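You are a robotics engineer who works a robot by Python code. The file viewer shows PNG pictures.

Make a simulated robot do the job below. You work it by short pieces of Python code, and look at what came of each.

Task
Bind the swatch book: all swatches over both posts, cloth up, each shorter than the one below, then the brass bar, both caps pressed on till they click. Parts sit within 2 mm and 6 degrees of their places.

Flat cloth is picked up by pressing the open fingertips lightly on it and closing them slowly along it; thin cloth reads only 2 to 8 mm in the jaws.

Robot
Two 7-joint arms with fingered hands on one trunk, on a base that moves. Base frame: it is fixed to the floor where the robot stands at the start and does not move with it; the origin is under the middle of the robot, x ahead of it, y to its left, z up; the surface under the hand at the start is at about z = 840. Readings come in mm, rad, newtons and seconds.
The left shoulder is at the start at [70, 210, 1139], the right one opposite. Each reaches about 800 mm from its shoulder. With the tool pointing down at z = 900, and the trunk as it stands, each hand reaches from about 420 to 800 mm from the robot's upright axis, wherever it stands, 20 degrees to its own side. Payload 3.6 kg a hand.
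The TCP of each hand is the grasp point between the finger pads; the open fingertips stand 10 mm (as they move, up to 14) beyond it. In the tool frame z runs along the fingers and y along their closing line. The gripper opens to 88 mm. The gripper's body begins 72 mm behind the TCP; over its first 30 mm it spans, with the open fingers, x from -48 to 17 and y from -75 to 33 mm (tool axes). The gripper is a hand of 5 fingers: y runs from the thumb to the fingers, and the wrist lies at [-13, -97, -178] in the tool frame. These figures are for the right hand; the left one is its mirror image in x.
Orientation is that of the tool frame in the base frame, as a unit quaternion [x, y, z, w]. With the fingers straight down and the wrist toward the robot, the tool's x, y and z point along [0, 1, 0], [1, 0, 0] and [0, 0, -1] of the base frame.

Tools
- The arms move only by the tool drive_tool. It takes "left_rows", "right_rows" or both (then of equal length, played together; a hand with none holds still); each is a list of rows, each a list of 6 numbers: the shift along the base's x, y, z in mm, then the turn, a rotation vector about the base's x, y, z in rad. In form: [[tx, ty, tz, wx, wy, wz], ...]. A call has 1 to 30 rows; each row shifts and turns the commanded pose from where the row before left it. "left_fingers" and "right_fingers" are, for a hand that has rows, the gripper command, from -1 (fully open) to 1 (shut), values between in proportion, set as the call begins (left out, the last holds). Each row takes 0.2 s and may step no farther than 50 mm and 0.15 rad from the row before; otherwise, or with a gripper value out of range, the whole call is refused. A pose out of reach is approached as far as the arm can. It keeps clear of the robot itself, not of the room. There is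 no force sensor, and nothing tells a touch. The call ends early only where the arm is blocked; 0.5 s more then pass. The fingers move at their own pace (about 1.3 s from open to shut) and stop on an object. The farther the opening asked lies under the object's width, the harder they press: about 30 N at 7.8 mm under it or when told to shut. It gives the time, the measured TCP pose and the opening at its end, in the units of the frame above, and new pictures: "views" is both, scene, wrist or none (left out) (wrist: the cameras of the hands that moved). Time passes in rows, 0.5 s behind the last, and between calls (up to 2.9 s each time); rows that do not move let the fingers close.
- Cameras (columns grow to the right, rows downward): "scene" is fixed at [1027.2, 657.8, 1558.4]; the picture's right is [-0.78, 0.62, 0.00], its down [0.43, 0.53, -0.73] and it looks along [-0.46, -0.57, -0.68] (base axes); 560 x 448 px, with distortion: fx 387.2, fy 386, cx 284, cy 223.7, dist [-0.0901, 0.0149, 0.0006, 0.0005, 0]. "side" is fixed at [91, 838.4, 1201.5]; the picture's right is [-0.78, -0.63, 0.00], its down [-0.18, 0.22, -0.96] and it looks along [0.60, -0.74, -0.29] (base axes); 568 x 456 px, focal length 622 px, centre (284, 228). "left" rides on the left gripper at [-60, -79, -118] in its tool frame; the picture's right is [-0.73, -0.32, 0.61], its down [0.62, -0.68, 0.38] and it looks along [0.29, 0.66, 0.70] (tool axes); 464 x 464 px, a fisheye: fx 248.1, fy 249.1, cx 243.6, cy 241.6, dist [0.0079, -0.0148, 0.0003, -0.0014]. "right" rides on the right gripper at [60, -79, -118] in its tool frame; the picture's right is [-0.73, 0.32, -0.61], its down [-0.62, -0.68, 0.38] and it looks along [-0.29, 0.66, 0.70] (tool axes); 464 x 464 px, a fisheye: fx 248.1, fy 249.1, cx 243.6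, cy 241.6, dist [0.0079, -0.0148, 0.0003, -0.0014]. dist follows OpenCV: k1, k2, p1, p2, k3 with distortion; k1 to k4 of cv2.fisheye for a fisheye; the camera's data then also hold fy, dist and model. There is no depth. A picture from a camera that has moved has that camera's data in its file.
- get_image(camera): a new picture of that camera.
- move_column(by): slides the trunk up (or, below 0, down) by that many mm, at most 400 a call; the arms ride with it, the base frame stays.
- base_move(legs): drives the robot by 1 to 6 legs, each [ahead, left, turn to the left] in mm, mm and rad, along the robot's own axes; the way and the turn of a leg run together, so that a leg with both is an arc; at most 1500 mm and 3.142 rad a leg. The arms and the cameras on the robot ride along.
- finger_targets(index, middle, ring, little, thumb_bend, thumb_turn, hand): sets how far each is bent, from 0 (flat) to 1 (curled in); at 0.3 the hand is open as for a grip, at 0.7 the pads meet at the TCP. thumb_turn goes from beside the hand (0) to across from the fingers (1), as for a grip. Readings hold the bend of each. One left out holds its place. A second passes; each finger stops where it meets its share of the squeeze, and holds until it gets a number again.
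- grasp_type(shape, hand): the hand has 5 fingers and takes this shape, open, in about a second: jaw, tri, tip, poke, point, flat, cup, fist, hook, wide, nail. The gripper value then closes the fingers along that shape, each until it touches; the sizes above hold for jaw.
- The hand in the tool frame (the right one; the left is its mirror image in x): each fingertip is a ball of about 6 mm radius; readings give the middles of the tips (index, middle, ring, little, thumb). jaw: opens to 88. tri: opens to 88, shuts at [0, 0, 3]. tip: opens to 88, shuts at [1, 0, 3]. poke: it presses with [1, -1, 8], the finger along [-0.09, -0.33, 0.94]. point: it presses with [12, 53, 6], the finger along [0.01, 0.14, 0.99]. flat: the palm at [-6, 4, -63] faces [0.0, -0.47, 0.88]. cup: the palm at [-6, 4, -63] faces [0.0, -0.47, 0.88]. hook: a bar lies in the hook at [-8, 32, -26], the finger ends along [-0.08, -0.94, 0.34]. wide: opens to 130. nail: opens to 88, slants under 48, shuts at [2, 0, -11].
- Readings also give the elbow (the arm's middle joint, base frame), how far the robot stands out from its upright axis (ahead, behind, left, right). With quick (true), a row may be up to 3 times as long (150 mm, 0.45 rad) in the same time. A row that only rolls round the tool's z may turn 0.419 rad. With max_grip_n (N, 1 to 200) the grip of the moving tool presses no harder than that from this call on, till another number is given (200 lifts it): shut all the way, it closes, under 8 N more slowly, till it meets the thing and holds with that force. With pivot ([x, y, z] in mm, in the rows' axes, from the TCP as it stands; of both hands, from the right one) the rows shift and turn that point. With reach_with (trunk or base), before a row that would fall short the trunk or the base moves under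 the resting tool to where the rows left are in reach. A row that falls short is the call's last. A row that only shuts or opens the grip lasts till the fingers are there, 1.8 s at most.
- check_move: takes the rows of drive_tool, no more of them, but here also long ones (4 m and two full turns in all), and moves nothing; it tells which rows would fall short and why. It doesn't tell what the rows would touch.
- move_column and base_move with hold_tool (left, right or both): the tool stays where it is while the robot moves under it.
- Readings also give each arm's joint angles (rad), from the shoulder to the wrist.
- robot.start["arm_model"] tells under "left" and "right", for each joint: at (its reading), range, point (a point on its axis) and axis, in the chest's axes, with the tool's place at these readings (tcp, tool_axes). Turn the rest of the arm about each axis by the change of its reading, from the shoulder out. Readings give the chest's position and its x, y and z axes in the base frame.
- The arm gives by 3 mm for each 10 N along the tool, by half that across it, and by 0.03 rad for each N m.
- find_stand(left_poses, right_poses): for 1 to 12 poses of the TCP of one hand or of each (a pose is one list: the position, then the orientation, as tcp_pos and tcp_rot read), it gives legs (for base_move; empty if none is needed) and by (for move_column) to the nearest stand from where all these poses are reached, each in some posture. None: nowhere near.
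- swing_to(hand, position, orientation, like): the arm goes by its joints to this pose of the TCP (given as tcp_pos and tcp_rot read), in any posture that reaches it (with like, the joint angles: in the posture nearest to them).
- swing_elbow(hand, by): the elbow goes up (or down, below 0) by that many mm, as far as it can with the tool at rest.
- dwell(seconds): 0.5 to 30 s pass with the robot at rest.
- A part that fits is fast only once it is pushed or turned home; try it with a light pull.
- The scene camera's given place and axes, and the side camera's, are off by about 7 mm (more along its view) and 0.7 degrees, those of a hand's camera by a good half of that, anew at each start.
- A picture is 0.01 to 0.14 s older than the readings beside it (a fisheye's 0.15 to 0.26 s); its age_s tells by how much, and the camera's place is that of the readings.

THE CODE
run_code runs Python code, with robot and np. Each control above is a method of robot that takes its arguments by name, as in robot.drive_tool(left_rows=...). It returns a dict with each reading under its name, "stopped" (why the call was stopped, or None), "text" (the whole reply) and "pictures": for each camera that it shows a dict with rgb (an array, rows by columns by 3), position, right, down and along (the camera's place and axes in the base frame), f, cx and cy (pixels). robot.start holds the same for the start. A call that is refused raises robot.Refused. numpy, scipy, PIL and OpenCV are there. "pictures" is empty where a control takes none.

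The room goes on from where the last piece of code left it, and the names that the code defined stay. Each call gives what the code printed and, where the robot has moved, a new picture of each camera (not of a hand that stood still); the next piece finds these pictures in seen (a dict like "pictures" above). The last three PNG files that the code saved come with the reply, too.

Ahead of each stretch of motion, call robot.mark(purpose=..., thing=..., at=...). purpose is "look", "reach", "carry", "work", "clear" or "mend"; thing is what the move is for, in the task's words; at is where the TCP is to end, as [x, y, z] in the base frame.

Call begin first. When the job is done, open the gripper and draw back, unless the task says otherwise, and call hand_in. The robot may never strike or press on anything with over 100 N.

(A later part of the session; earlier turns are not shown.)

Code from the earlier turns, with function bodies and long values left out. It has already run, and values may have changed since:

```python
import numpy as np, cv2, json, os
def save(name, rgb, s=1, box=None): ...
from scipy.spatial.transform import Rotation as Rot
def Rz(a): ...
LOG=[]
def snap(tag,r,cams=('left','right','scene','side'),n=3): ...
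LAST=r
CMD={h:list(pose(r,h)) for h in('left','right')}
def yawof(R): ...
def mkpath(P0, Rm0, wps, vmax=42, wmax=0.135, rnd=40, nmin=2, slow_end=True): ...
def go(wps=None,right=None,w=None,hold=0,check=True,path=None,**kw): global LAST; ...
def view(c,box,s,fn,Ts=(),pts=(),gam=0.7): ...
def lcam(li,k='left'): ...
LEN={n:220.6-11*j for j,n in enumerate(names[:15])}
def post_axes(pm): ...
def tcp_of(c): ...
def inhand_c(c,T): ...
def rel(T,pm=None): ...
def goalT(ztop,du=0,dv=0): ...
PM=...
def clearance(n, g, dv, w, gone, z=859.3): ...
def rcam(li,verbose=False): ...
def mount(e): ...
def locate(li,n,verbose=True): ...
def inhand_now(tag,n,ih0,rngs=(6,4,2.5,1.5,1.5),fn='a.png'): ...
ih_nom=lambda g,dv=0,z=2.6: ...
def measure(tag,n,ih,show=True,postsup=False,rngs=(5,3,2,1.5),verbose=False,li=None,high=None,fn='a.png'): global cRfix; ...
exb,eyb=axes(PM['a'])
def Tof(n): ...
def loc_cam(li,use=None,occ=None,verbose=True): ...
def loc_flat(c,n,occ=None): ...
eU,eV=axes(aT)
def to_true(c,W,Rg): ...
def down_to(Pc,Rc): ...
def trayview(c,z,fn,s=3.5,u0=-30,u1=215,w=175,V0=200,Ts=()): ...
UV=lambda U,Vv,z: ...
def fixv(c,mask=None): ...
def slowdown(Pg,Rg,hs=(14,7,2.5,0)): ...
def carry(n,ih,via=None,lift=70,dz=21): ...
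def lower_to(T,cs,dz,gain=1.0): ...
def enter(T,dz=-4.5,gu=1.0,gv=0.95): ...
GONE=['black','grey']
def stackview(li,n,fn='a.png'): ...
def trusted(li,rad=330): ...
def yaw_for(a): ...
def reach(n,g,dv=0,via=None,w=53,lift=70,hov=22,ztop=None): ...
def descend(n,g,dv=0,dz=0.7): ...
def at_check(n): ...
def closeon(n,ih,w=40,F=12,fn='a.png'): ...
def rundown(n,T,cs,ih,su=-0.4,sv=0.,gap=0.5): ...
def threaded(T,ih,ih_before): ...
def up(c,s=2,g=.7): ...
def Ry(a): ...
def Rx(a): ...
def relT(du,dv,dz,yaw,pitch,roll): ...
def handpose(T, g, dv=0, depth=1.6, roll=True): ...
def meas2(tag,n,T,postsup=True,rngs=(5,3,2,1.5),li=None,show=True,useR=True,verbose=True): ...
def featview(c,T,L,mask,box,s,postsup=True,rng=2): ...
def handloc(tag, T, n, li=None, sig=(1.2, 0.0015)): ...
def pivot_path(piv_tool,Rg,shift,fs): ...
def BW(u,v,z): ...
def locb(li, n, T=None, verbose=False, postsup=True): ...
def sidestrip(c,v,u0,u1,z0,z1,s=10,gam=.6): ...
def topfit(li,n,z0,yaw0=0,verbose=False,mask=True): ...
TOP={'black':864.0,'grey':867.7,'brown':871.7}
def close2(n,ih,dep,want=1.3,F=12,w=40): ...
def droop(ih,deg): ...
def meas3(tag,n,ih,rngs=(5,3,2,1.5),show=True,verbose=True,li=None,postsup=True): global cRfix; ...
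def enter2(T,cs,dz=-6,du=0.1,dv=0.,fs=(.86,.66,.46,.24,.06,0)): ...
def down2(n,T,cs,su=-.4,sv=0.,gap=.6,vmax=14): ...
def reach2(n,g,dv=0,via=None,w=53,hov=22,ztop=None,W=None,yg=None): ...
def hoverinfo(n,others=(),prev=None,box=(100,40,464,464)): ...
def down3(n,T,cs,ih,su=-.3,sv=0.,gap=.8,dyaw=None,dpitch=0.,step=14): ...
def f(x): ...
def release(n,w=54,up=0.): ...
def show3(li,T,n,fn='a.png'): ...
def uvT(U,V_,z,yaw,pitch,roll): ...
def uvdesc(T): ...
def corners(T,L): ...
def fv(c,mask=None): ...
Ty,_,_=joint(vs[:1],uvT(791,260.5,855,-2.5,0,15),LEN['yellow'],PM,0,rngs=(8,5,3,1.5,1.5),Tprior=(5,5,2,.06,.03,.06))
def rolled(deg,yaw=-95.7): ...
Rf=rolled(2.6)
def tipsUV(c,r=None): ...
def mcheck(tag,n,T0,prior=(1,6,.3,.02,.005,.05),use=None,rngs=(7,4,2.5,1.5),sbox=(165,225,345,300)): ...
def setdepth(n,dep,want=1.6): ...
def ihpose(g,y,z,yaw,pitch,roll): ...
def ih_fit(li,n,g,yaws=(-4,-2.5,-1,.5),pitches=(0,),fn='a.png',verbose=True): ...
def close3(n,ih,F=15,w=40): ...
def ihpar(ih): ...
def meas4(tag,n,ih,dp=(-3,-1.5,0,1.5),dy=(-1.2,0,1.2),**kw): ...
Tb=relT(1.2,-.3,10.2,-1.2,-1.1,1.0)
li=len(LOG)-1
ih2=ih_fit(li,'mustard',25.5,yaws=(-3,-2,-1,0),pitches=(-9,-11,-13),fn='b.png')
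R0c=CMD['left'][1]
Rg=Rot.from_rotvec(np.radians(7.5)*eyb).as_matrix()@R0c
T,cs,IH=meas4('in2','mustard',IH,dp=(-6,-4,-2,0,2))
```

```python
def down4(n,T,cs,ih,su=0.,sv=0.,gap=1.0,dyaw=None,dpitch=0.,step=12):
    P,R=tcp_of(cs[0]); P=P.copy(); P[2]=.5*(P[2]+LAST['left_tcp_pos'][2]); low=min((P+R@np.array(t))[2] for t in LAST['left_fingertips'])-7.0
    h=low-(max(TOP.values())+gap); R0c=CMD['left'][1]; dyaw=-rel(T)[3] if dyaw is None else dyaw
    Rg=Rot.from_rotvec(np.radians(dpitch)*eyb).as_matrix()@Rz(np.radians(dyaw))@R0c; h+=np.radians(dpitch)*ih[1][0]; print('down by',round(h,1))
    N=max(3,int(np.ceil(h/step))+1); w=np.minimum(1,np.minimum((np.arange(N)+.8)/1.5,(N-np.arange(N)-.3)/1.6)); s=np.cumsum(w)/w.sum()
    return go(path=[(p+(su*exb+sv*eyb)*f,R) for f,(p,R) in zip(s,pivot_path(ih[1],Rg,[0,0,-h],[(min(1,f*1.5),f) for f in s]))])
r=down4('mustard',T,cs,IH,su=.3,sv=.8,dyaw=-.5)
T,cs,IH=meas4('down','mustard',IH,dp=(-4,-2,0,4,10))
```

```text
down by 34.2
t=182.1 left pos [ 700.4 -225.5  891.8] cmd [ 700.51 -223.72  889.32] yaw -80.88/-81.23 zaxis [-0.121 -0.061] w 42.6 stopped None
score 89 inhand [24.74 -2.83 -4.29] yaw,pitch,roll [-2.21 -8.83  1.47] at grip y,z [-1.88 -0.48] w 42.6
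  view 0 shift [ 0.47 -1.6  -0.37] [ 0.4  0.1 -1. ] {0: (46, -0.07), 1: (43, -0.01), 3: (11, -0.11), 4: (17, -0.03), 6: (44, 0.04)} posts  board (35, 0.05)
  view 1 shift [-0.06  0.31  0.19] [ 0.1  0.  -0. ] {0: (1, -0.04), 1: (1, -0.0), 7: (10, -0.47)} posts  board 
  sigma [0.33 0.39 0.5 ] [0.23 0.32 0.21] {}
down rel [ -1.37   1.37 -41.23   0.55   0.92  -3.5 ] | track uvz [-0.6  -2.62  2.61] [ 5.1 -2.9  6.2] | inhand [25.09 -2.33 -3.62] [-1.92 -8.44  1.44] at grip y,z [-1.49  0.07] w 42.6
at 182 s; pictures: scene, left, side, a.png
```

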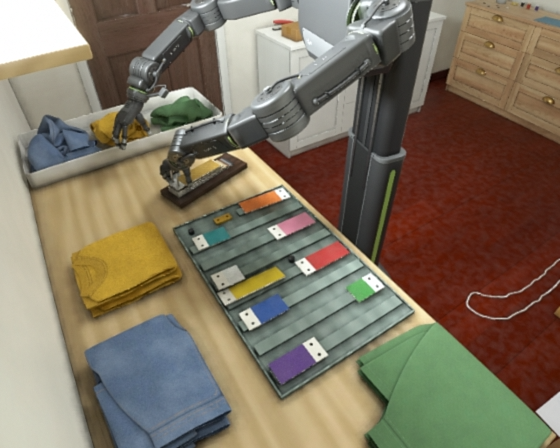

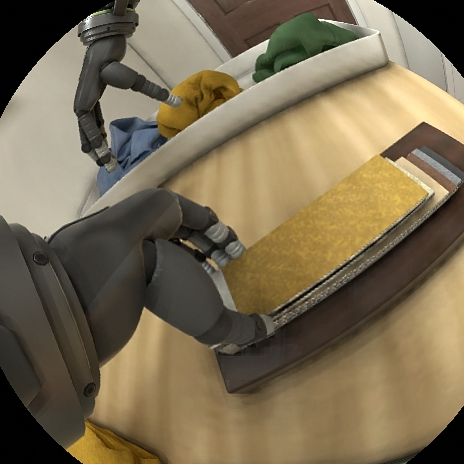

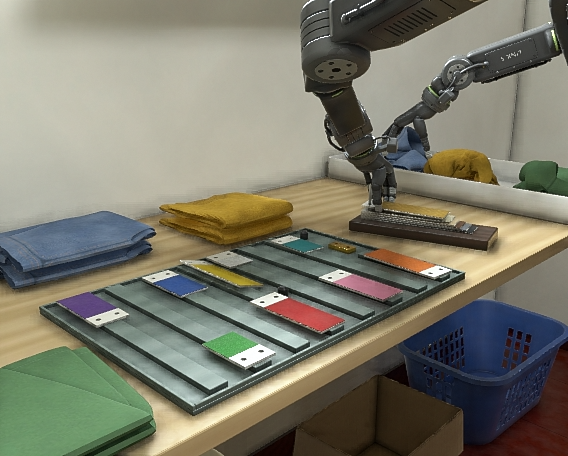

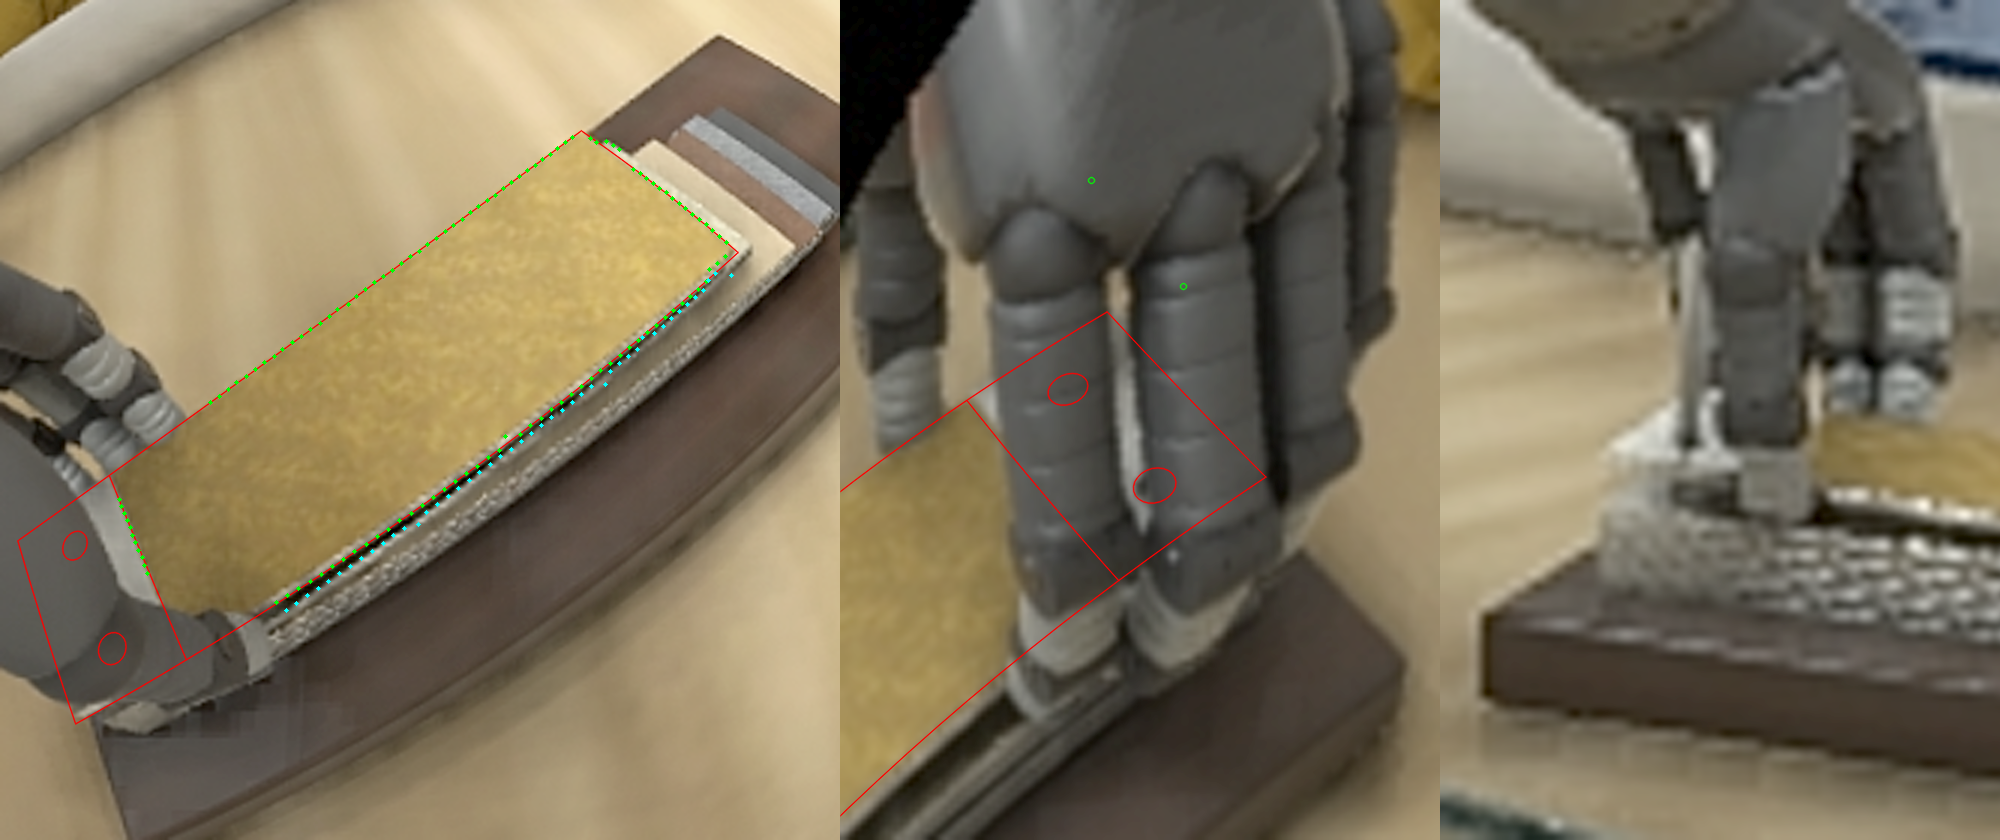

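```python
li=len(LOG)-1
save('a.png',view(lcam(li,'side'),(355,190,490,240),12,None))
save('b.png',view(cs[0],(250,130,464,360),6,None,[(relT(.2,.4,878.75-PM['zt'],1.0,0,0),LEN['cream'])]))
P,R=tcp_of(cs[0]); W=P+np.array(LAST['left_fingertips'])@R.T-BW(0,0,0); print(np.c_[W@exb,W@eyb,W[:,2]].round(1))
```

```text
[[-32.4 -26.9 891. ]
 [-18.9 -27.6 889.1]
 [ -4.  -28.  889.5]
 [  8.5 -23.9 898.2]
 [-26.3  28.6 888.7]]
at 182 s; pictures: a.png, b.png
```

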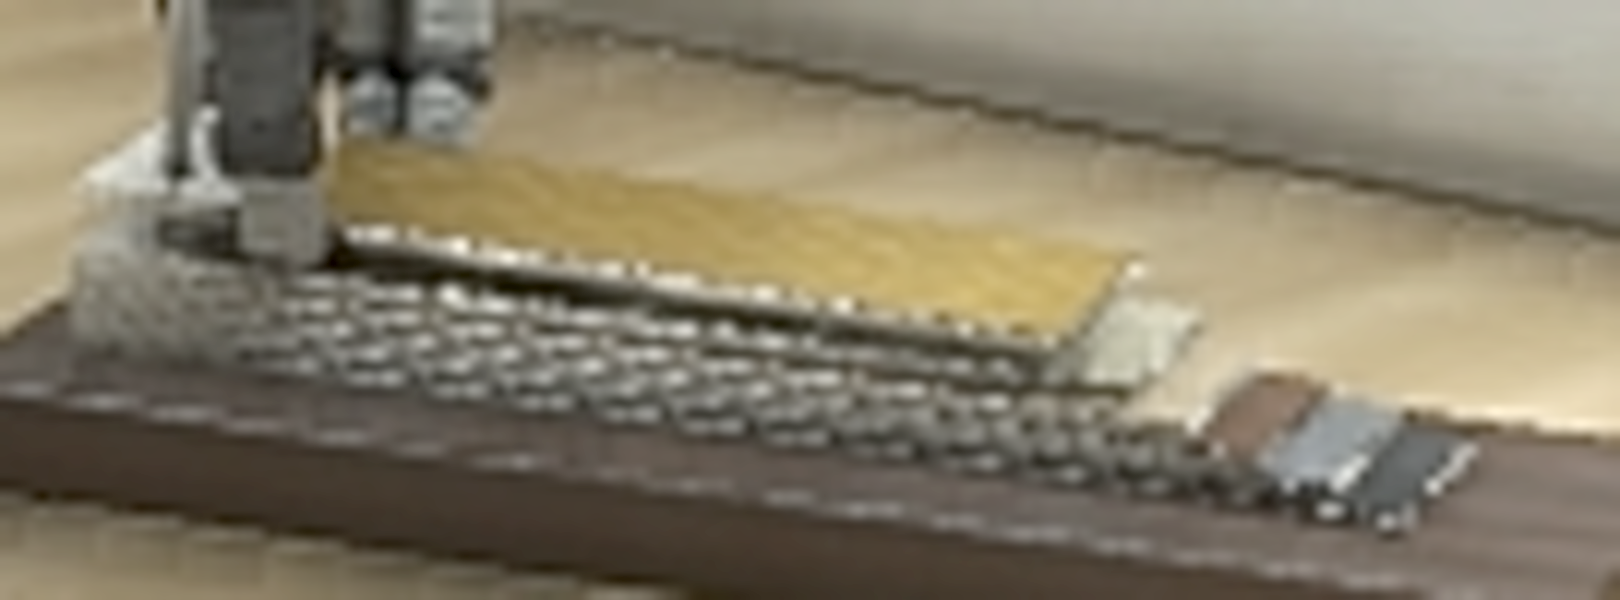

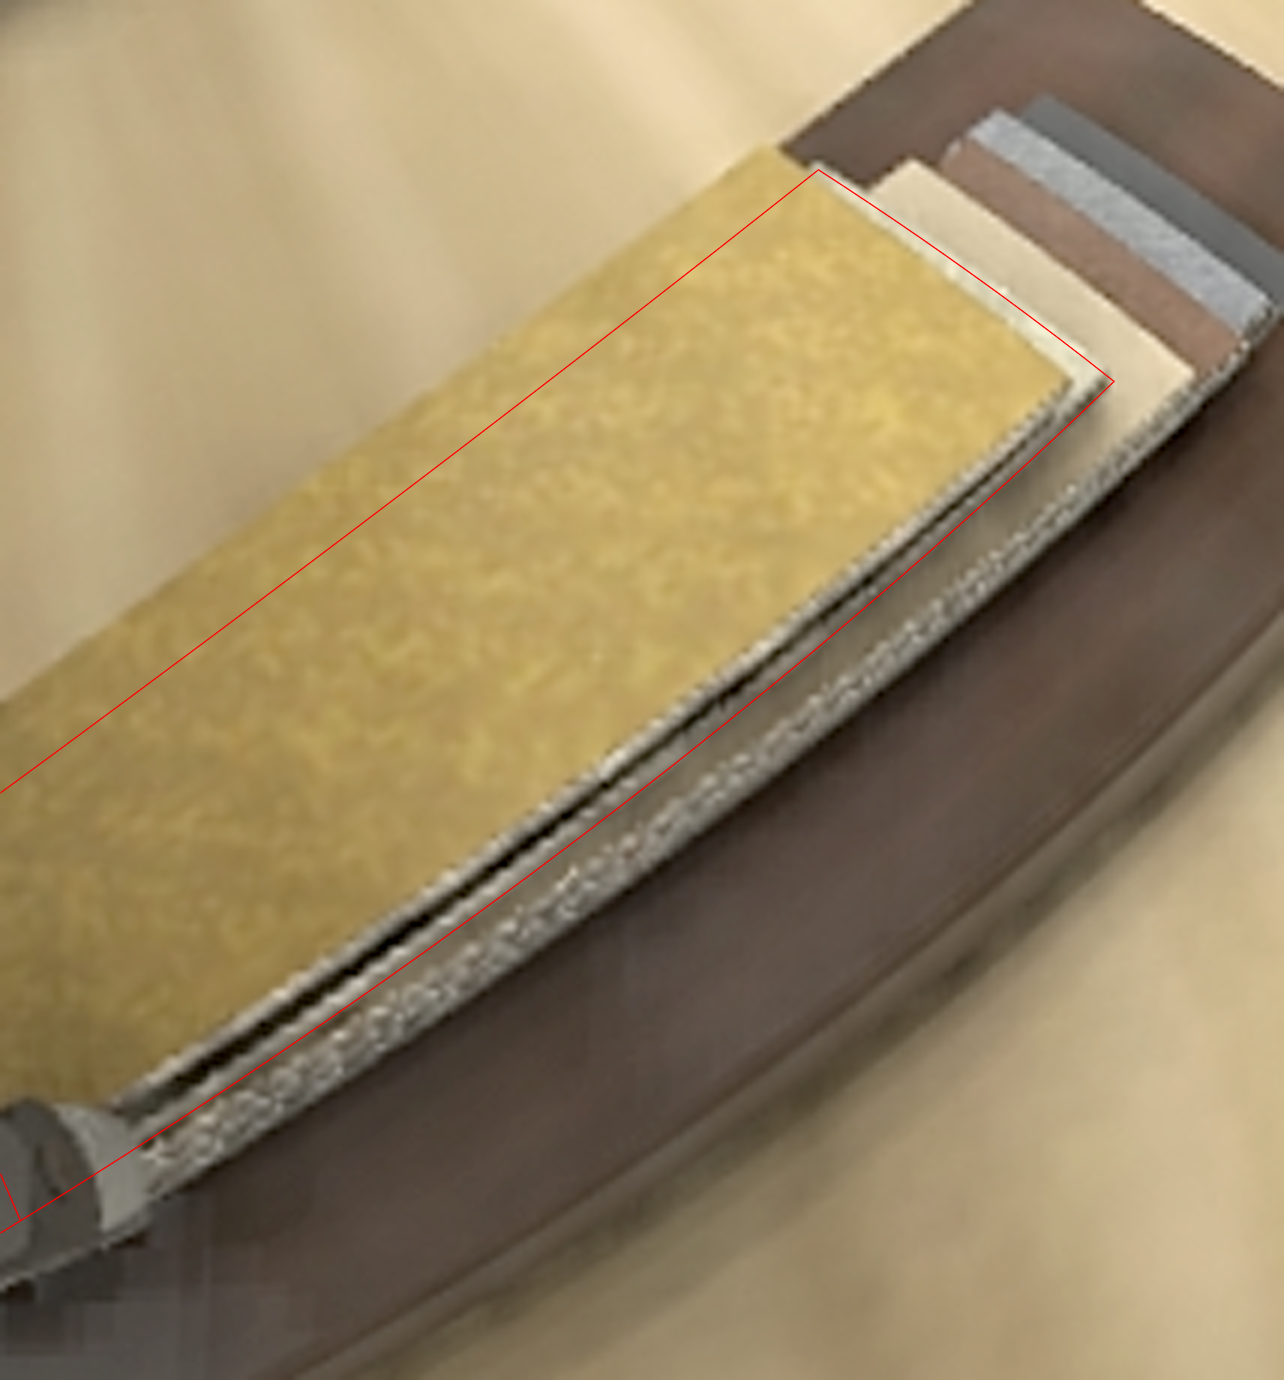

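```python
def release(n,w=58,up=0.,hold=1):
    robot.mark(purpose='clear',thing=n+' swatch',at=[float(v) for v in CMD['left'][0]+[0,0,up]])
    go(path=[(CMD['left'][0]+[0,0,up],CMD['left'][1])],w=w,hold=hold,check=False); robot.get_image(camera='left'); snap('rel_'+n,LAST,('left','right','side')); li=len(LOG)-1
    TOP[n]=max(TOP.values())+3.73; GONE.append(n); show3(li,goalT(TOP[n]),n)
release('mustard')
```

```text
t=183.7 left pos [ 699.1 -226.3  890.9] cmd [ 700.51 -223.72  889.32] yaw -80.88/-81.23 zaxis [-0.121 -0.061] w 58.0 stopped None
at 184 s; pictures: scene, left, side, a.png
```

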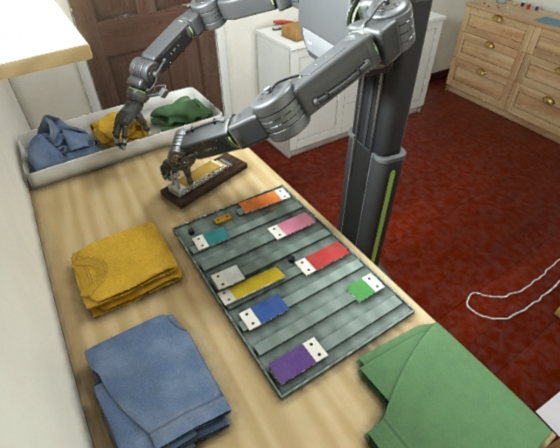

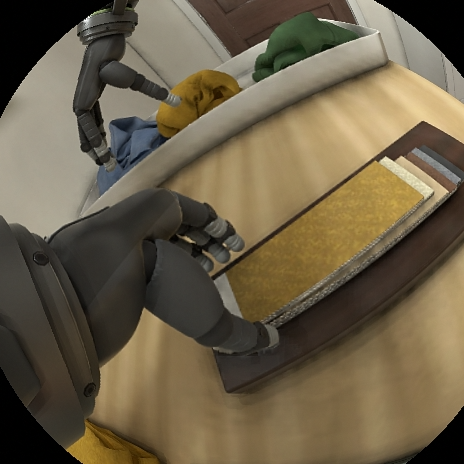

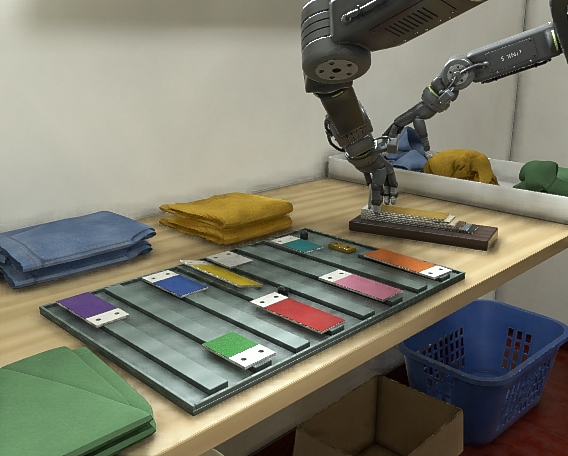

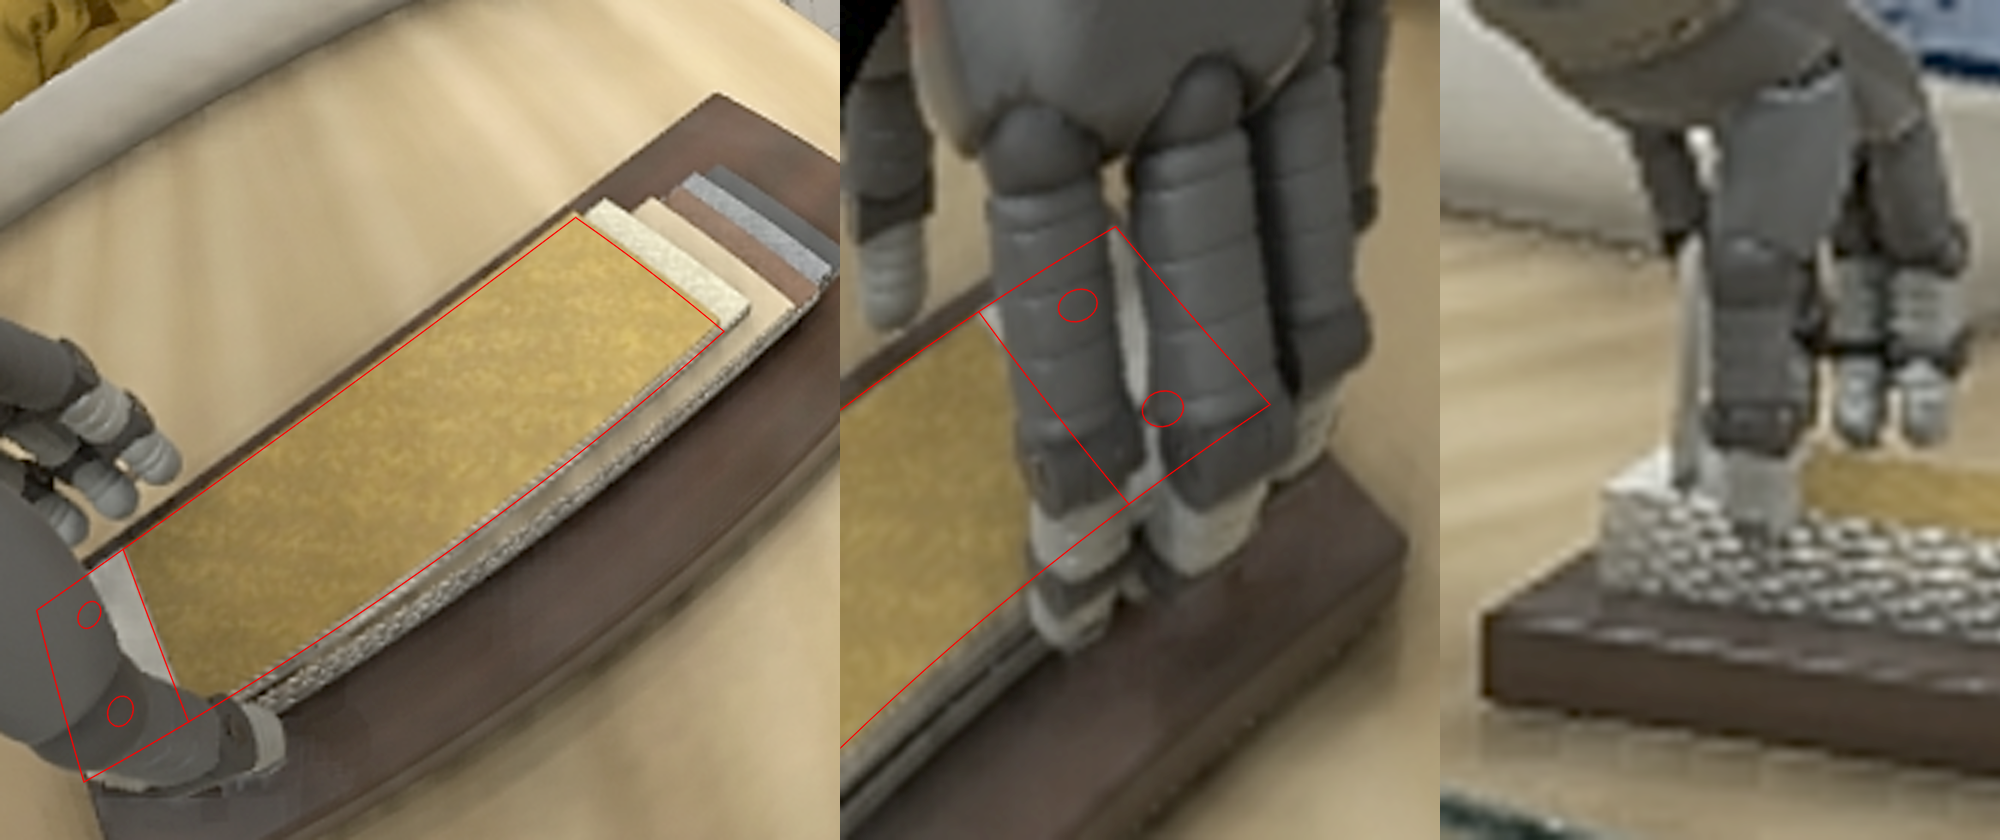

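```python
P0c,R0c=CMD['left']; W=UV(680,255,864)
robot.mark(purpose='clear',thing='mustard swatch',at=[float(v) for v in P0c-6*exb+[0,0,62]])
r=go([(P0c-6*exb+[0,0,62],yawof(R0c))],vmax=45,slow_end=False)
robot.mark(purpose='mend',thing='yellow swatch, tipped off its rail',at=[float(v) for v in W])
P0c,R0c=CMD['left']
r=go(path=mkpath(P0c,R0c,[(P0c+[0,40,15],yawof(R0c)),(W+[0,0,70],Rf),(W+[0,0,36],Rf)],vmax=48,wmax=.143,rnd=32)+slowdown(W+[0,0,13],Rf),w=32.5)
c,Ty=mcheck('hover_yellow','yellow',Ty,prior=(1,3,.3,.02,.005,.02),sbox=(130,230,310,305))
li=len(LOG)-1; snap('chk',LAST,('right',)); T_,c_=topfit(len(LOG)-1,'mustard',TOP['mustard'],1); print('mustard top %.2f'%T_[1][2],rel(T_).round(2))
for m in('white','blue'): print(m,uvdesc(loc_flat(c,m)[0]),corners(loc_flat(c,m)[0],LEN[m]))
```

```text
t=184.8 left pos [ 696.2 -225.7  952. ] cmd [ 694.61 -224.82  951.32] yaw -81.17/-81.23 zaxis [ 0.    -0.004] w 58.0 stopped None
t=188.9 left pos [700.6 185.  879.4] cmd [701.96 186.2  877.  ] yaw -95.39/-95.70 zaxis [0.002 0.044] w 32.6 stopped None
  cam shift [ 0.5   2.24 -0.54] [-1.4 -1.  -0.2] n 556 med px 0.19
hand UVz [679.02 255.88 878.37] [[674.4, 234.5, 873.5], [687.6, 233.4, 874.4], [702.5, 232.8, 876.7], [714.2, 231.8, 886.9], [679.1, 279.0, 877.6]]
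  view 0 shift [0. 0. 0.] [0. 0. 0.] {0: (5, -1.96), 1: (34, 0.01), 2: (22, 0.12), 3: (22, -0.36), 4: (22, -0.44), 5: (40, 0.08), 6: (53, 0.13)} posts  board 
  sigma [0.22 0.15 0.16] [0.2  0.14 0.14] {}
[790.96 259.84 854.92  -1.6    0.05  15.04] [[806.0, 282.9, 861.3], [804.7, 235.9, 848.6], [651.4, 287.3, 861.1], [650.1, 240.3, 848.5]]
mustard top 881.93 [ -0.16   0.23 -51.47   0.8    0.02  -0.  ]
white [782.91 212.04 856.6   -2.12   0.     0.  ] [[798.2, 235.8, 856.6], [796.4, 187.2, 856.6], [731.6, 238.3, 856.6], [729.8, 189.6, 856.6]]
blue [776.82 341.12 856.57   0.05   0.     0.  ] [[791.1, 365.5, 856.6], [791.2, 316.8, 856.6], [691.5, 365.4, 856.6], [691.6, 316.7, 856.6]]
at 189 s; pictures: scene, left, side, a.png, b.png
```

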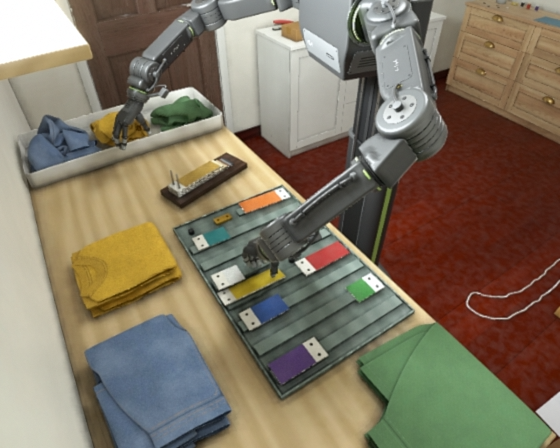

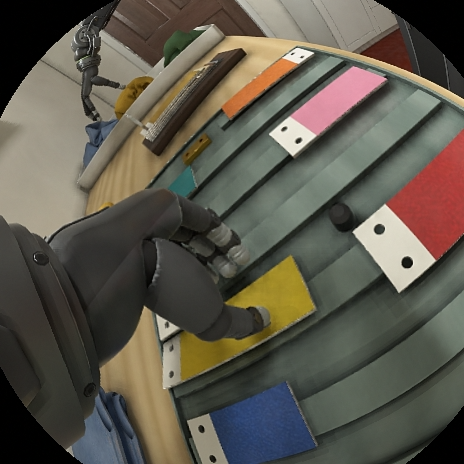

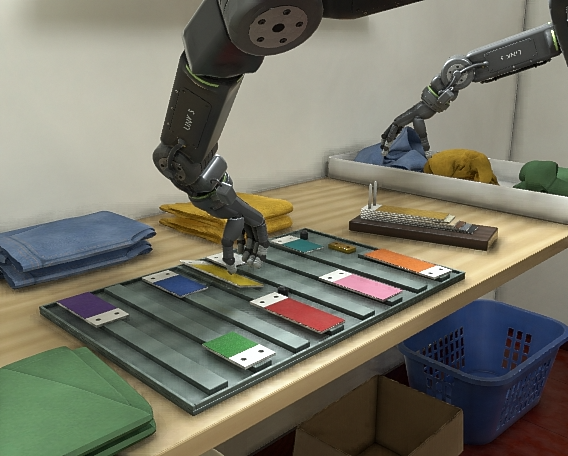

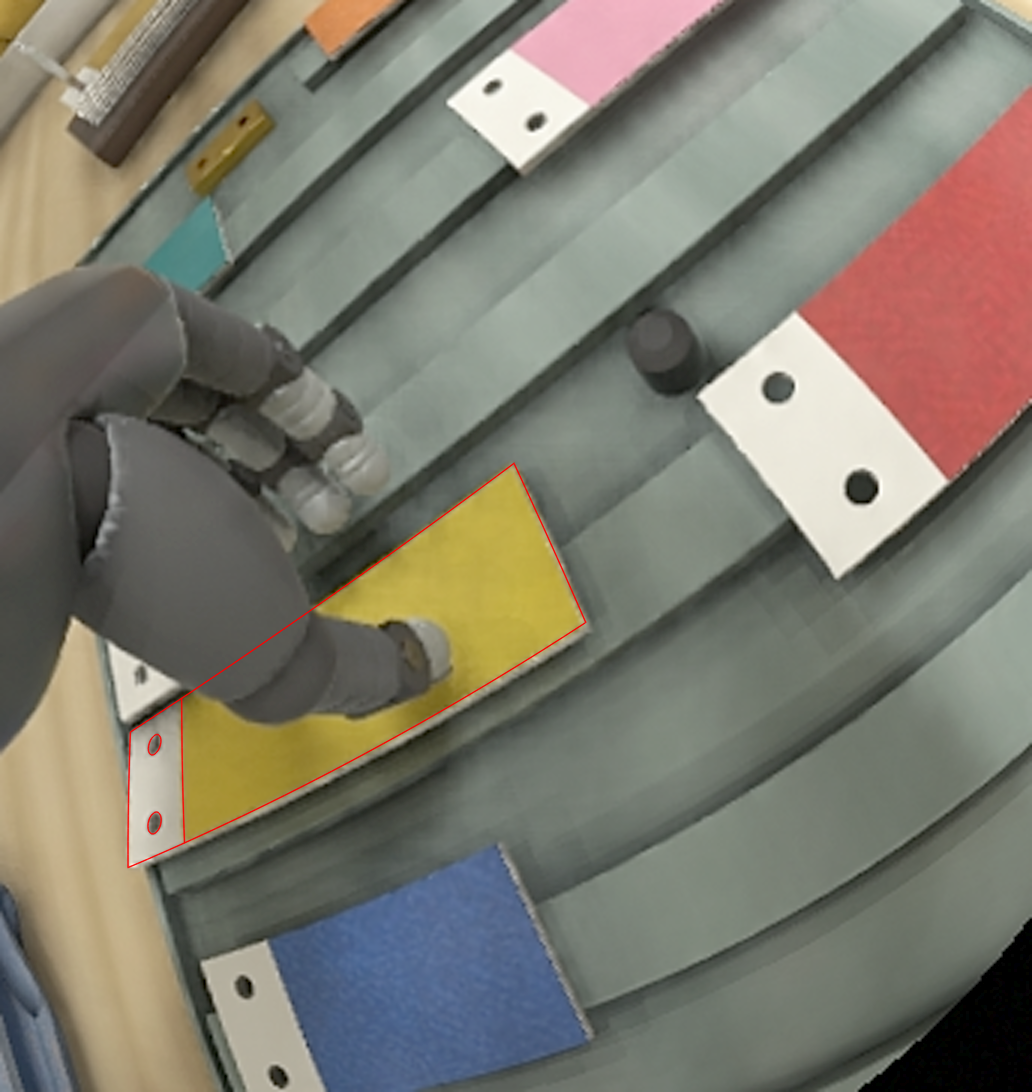

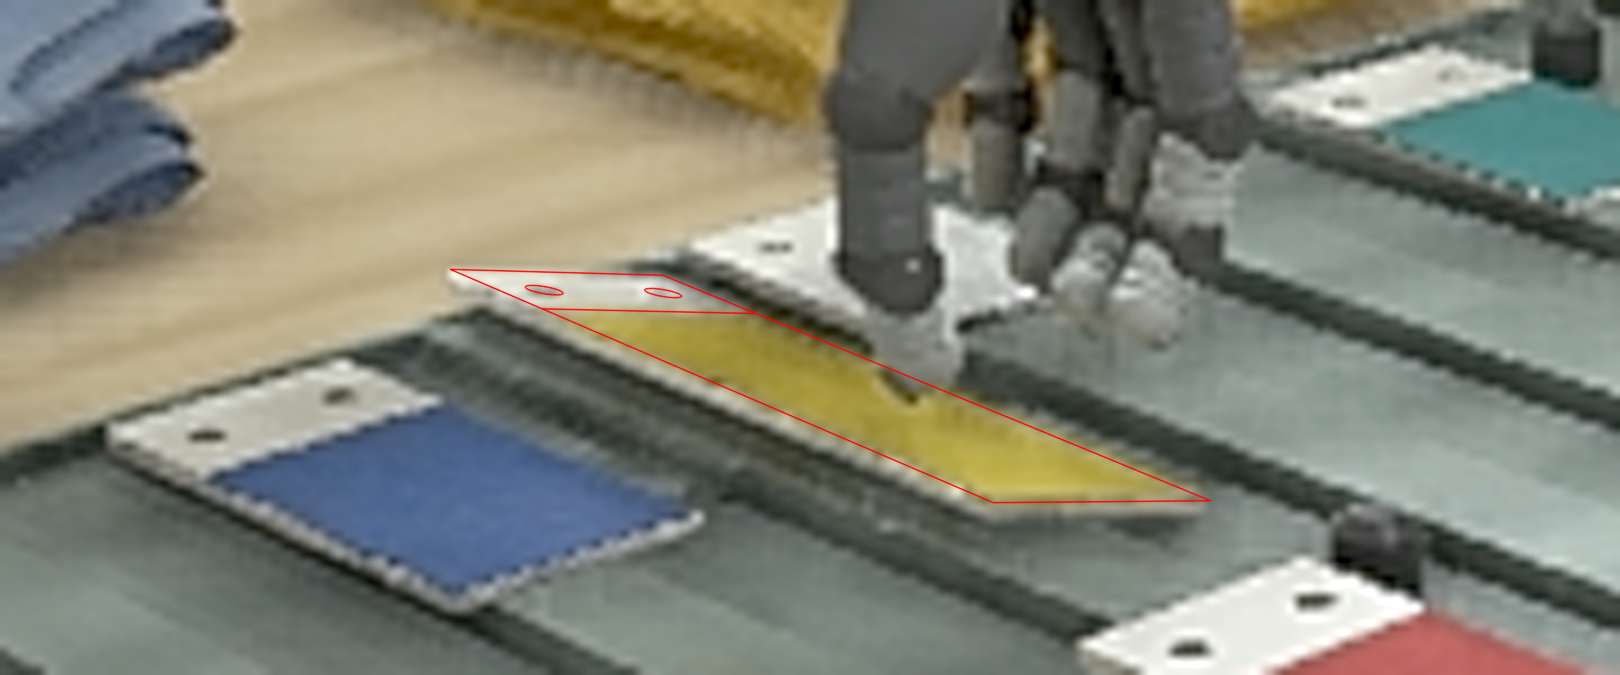

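```python
Pc,Rc=to_true(c,UV(679,254.6,864.2),Rf); h=CMD['left'][0][2]-Pc[2]
r=go(path=[(Pc+[0,0,h*f],Rc) for f in (.66,.34,.12,0)])
c,Ty=mcheck('press_yellow','yellow',uvT(791,260.3,856.6,-1.7,0,1),sbox=(130,230,310,305))
print('white',uvdesc(loc_flat(c,'white')[0]))
```

```text
t=190.1 left pos [701.  184.1 865.3] cmd [701.81 184.93 862.83] yaw -95.96/-95.97 zaxis [0.007 0.052] w 32.9 stopped None
  cam shift [ 0.35  1.04 -1.03] [-3.3  0.7 -0.6] n 534 med px 0.19
hand UVz [679.74 253.51 865.71] [[675.0, 232.2, 860.7], [688.2, 230.9, 861.7], [703.1, 230.3, 864.0], [714.7, 229.1, 874.1], [680.0, 276.7, 865.1]]
  view 0 shift [0. 0. 0.] [0. 0. 0.] {0: (40, -0.57), 1: (35, 0.07), 2: (22, 0.07), 3: (22, -0.4), 4: (22, -0.34), 5: (40, 0.2), 6: (55, 0.88)} posts  board 
  sigma [0.19 0.11 0.15] [0.24 0.14 0.1 ] {}
[791.14 260.14 856.65  -1.83   0.42   0.38] [[806.3, 284.0, 856.9], [804.7, 235.3, 856.6], [651.7, 288.9, 855.8], [650.2, 240.3, 855.5]]
white [782.95 212.23 856.6   -1.99   0.     0.  ]
at 190 s; pictures: scene, left, side, a.png, b.png
```

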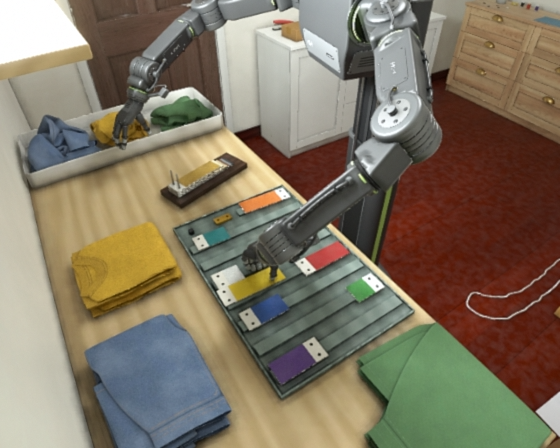

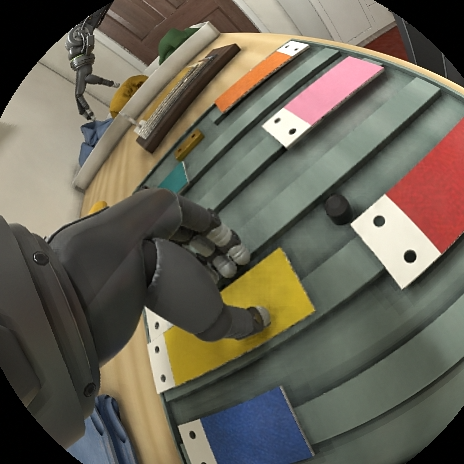

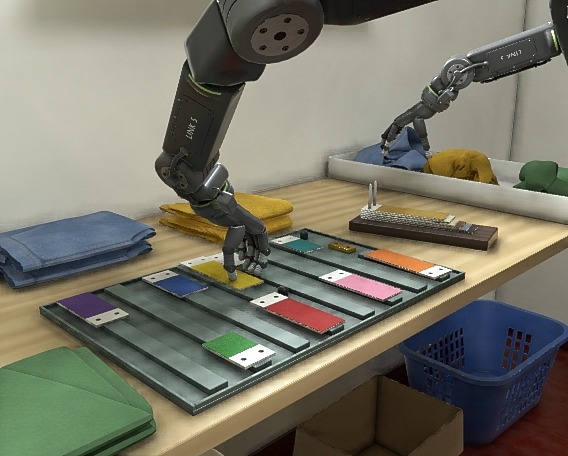

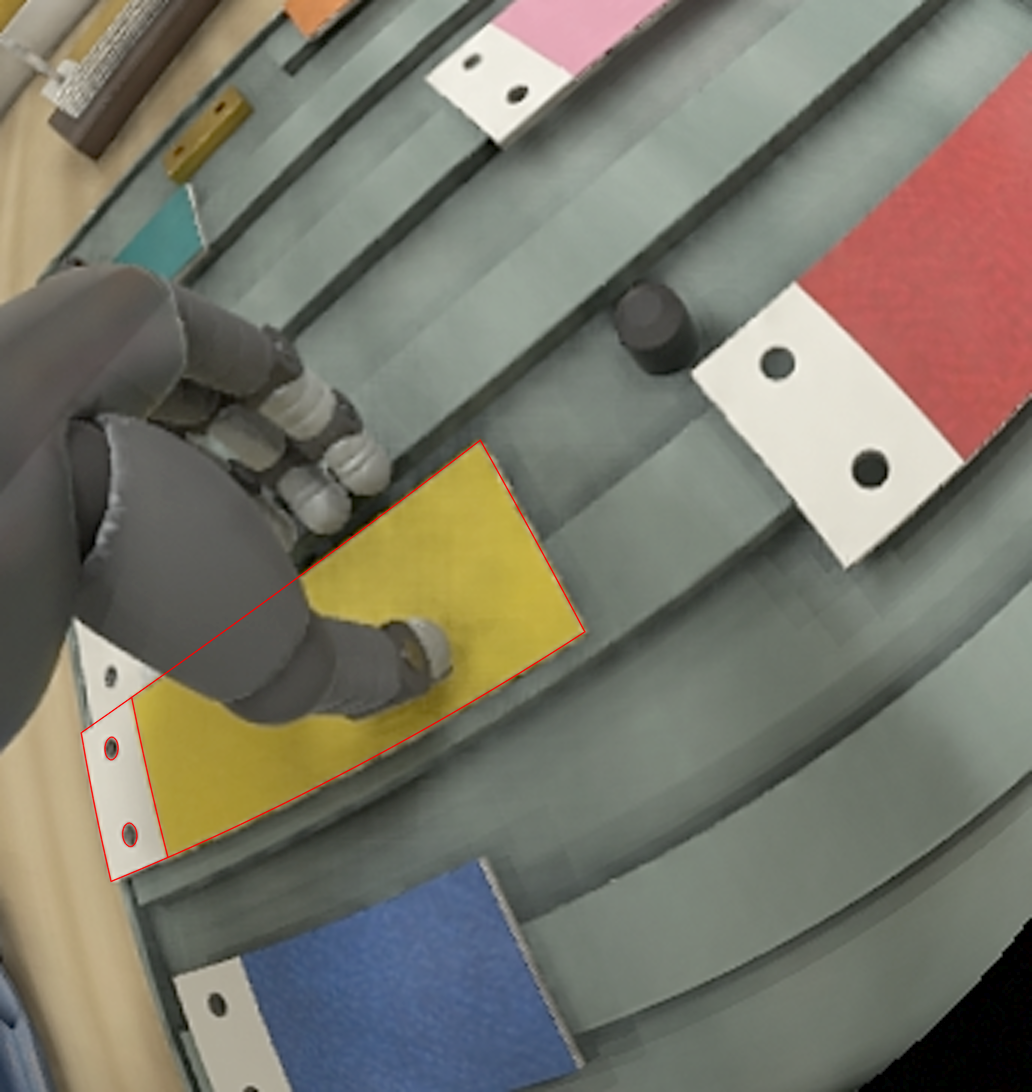

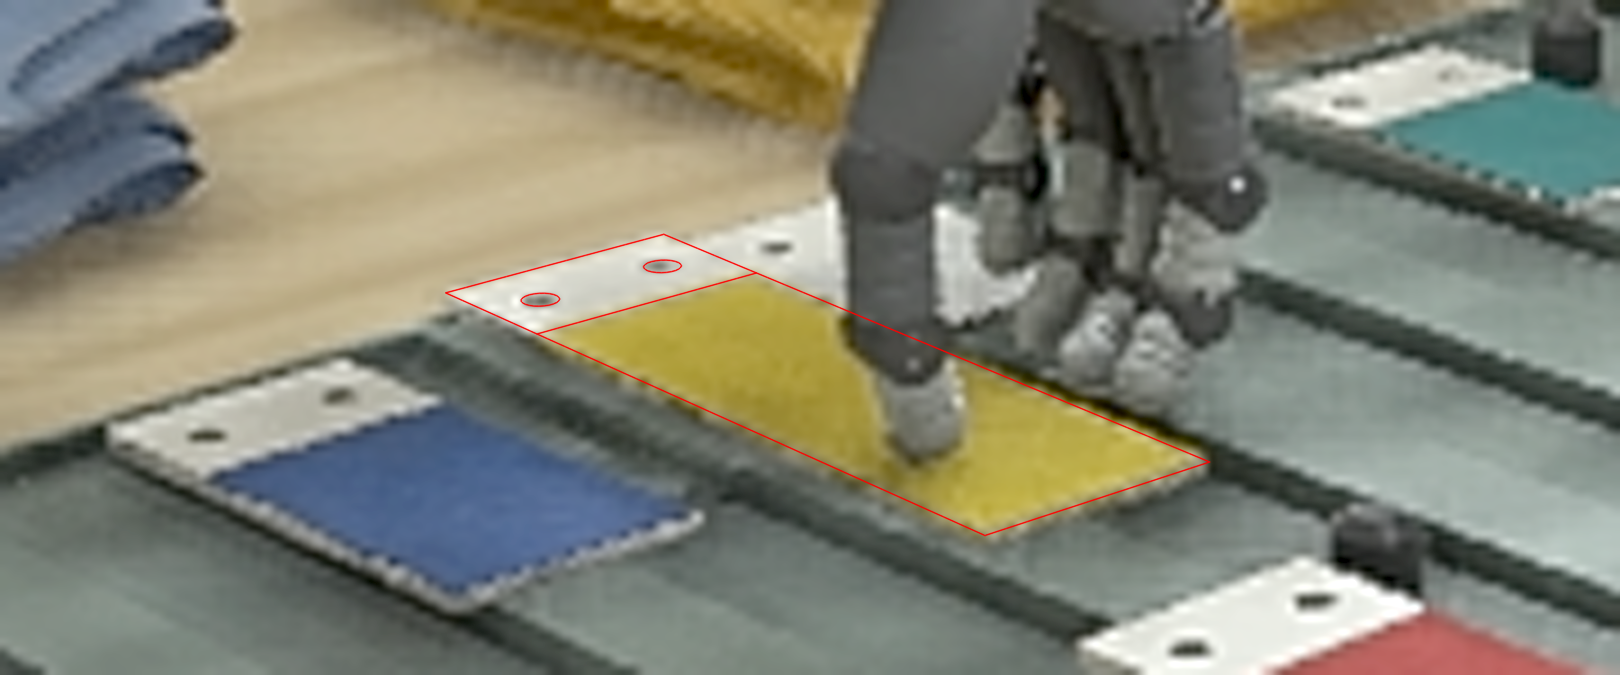

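```python
Rg=Rz(np.radians(.6))@Rot.from_rotvec(np.radians(3.5)*eU).as_matrix()@CMD['left'][1]
r=go(path=pivot_path(np.array([0,-22.5,9.]),Rg,18.3*eV+[0,0,.5],[(0,.1),(.2,.24),(.6,.42),(1,.64),(1,.86),(1,1)]))
c,Ty=mcheck('push_yellow','yellow',uvT(791.5,276,856.8,-.7,0,0),prior=(2,6,.3,.05,.005,.03),rngs=(10,7,4,2.5,1.5),sbox=(130,230,310,305))
print('white',uvdesc(loc_flat(c,'white')[0]))
```

```text
t=191.9 left pos [702.9 200.4 862.8] cmd [703.83 202.68 861.91] yaw -95.50/-95.37 zaxis [0.013 0.109] w 33.8 stopped None
  cam shift [ 0.09 -0.48 -0.23] [-0.9 -0.2  0.8] n 605 med px 0.16
hand UVz [679.71 270.21 863.53] [[675.1, 249.3, 857.2], [690.1, 248.7, 857.9], [703.2, 247.3, 860.2], [714.9, 245.5, 870.3], [680.0, 295.8, 863.5]]
  view 0 shift [0. 0. 0.] [0. 0. 0.] {0: (35, -0.45), 1: (35, 0.05), 2: (22, 0.07), 3: (22, -0.42), 4: (22, -1.37), 5: (40, 0.16), 6: (48, 0.38)} posts  board 
  sigma [0.23 0.1  0.17] [0.25 0.14 0.09] {}
[792.23 281.15 857.57   2.01   0.11  -6.58] [[805.7, 305.8, 854.8], [807.4, 257.5, 860.4], [651.2, 300.4, 854.5], [652.9, 252.1, 860.1]]
white [783.66 212.93 856.6   -1.96   0.     0.  ]
at 192 s; pictures: scene, left, side, a.png, b.png
```

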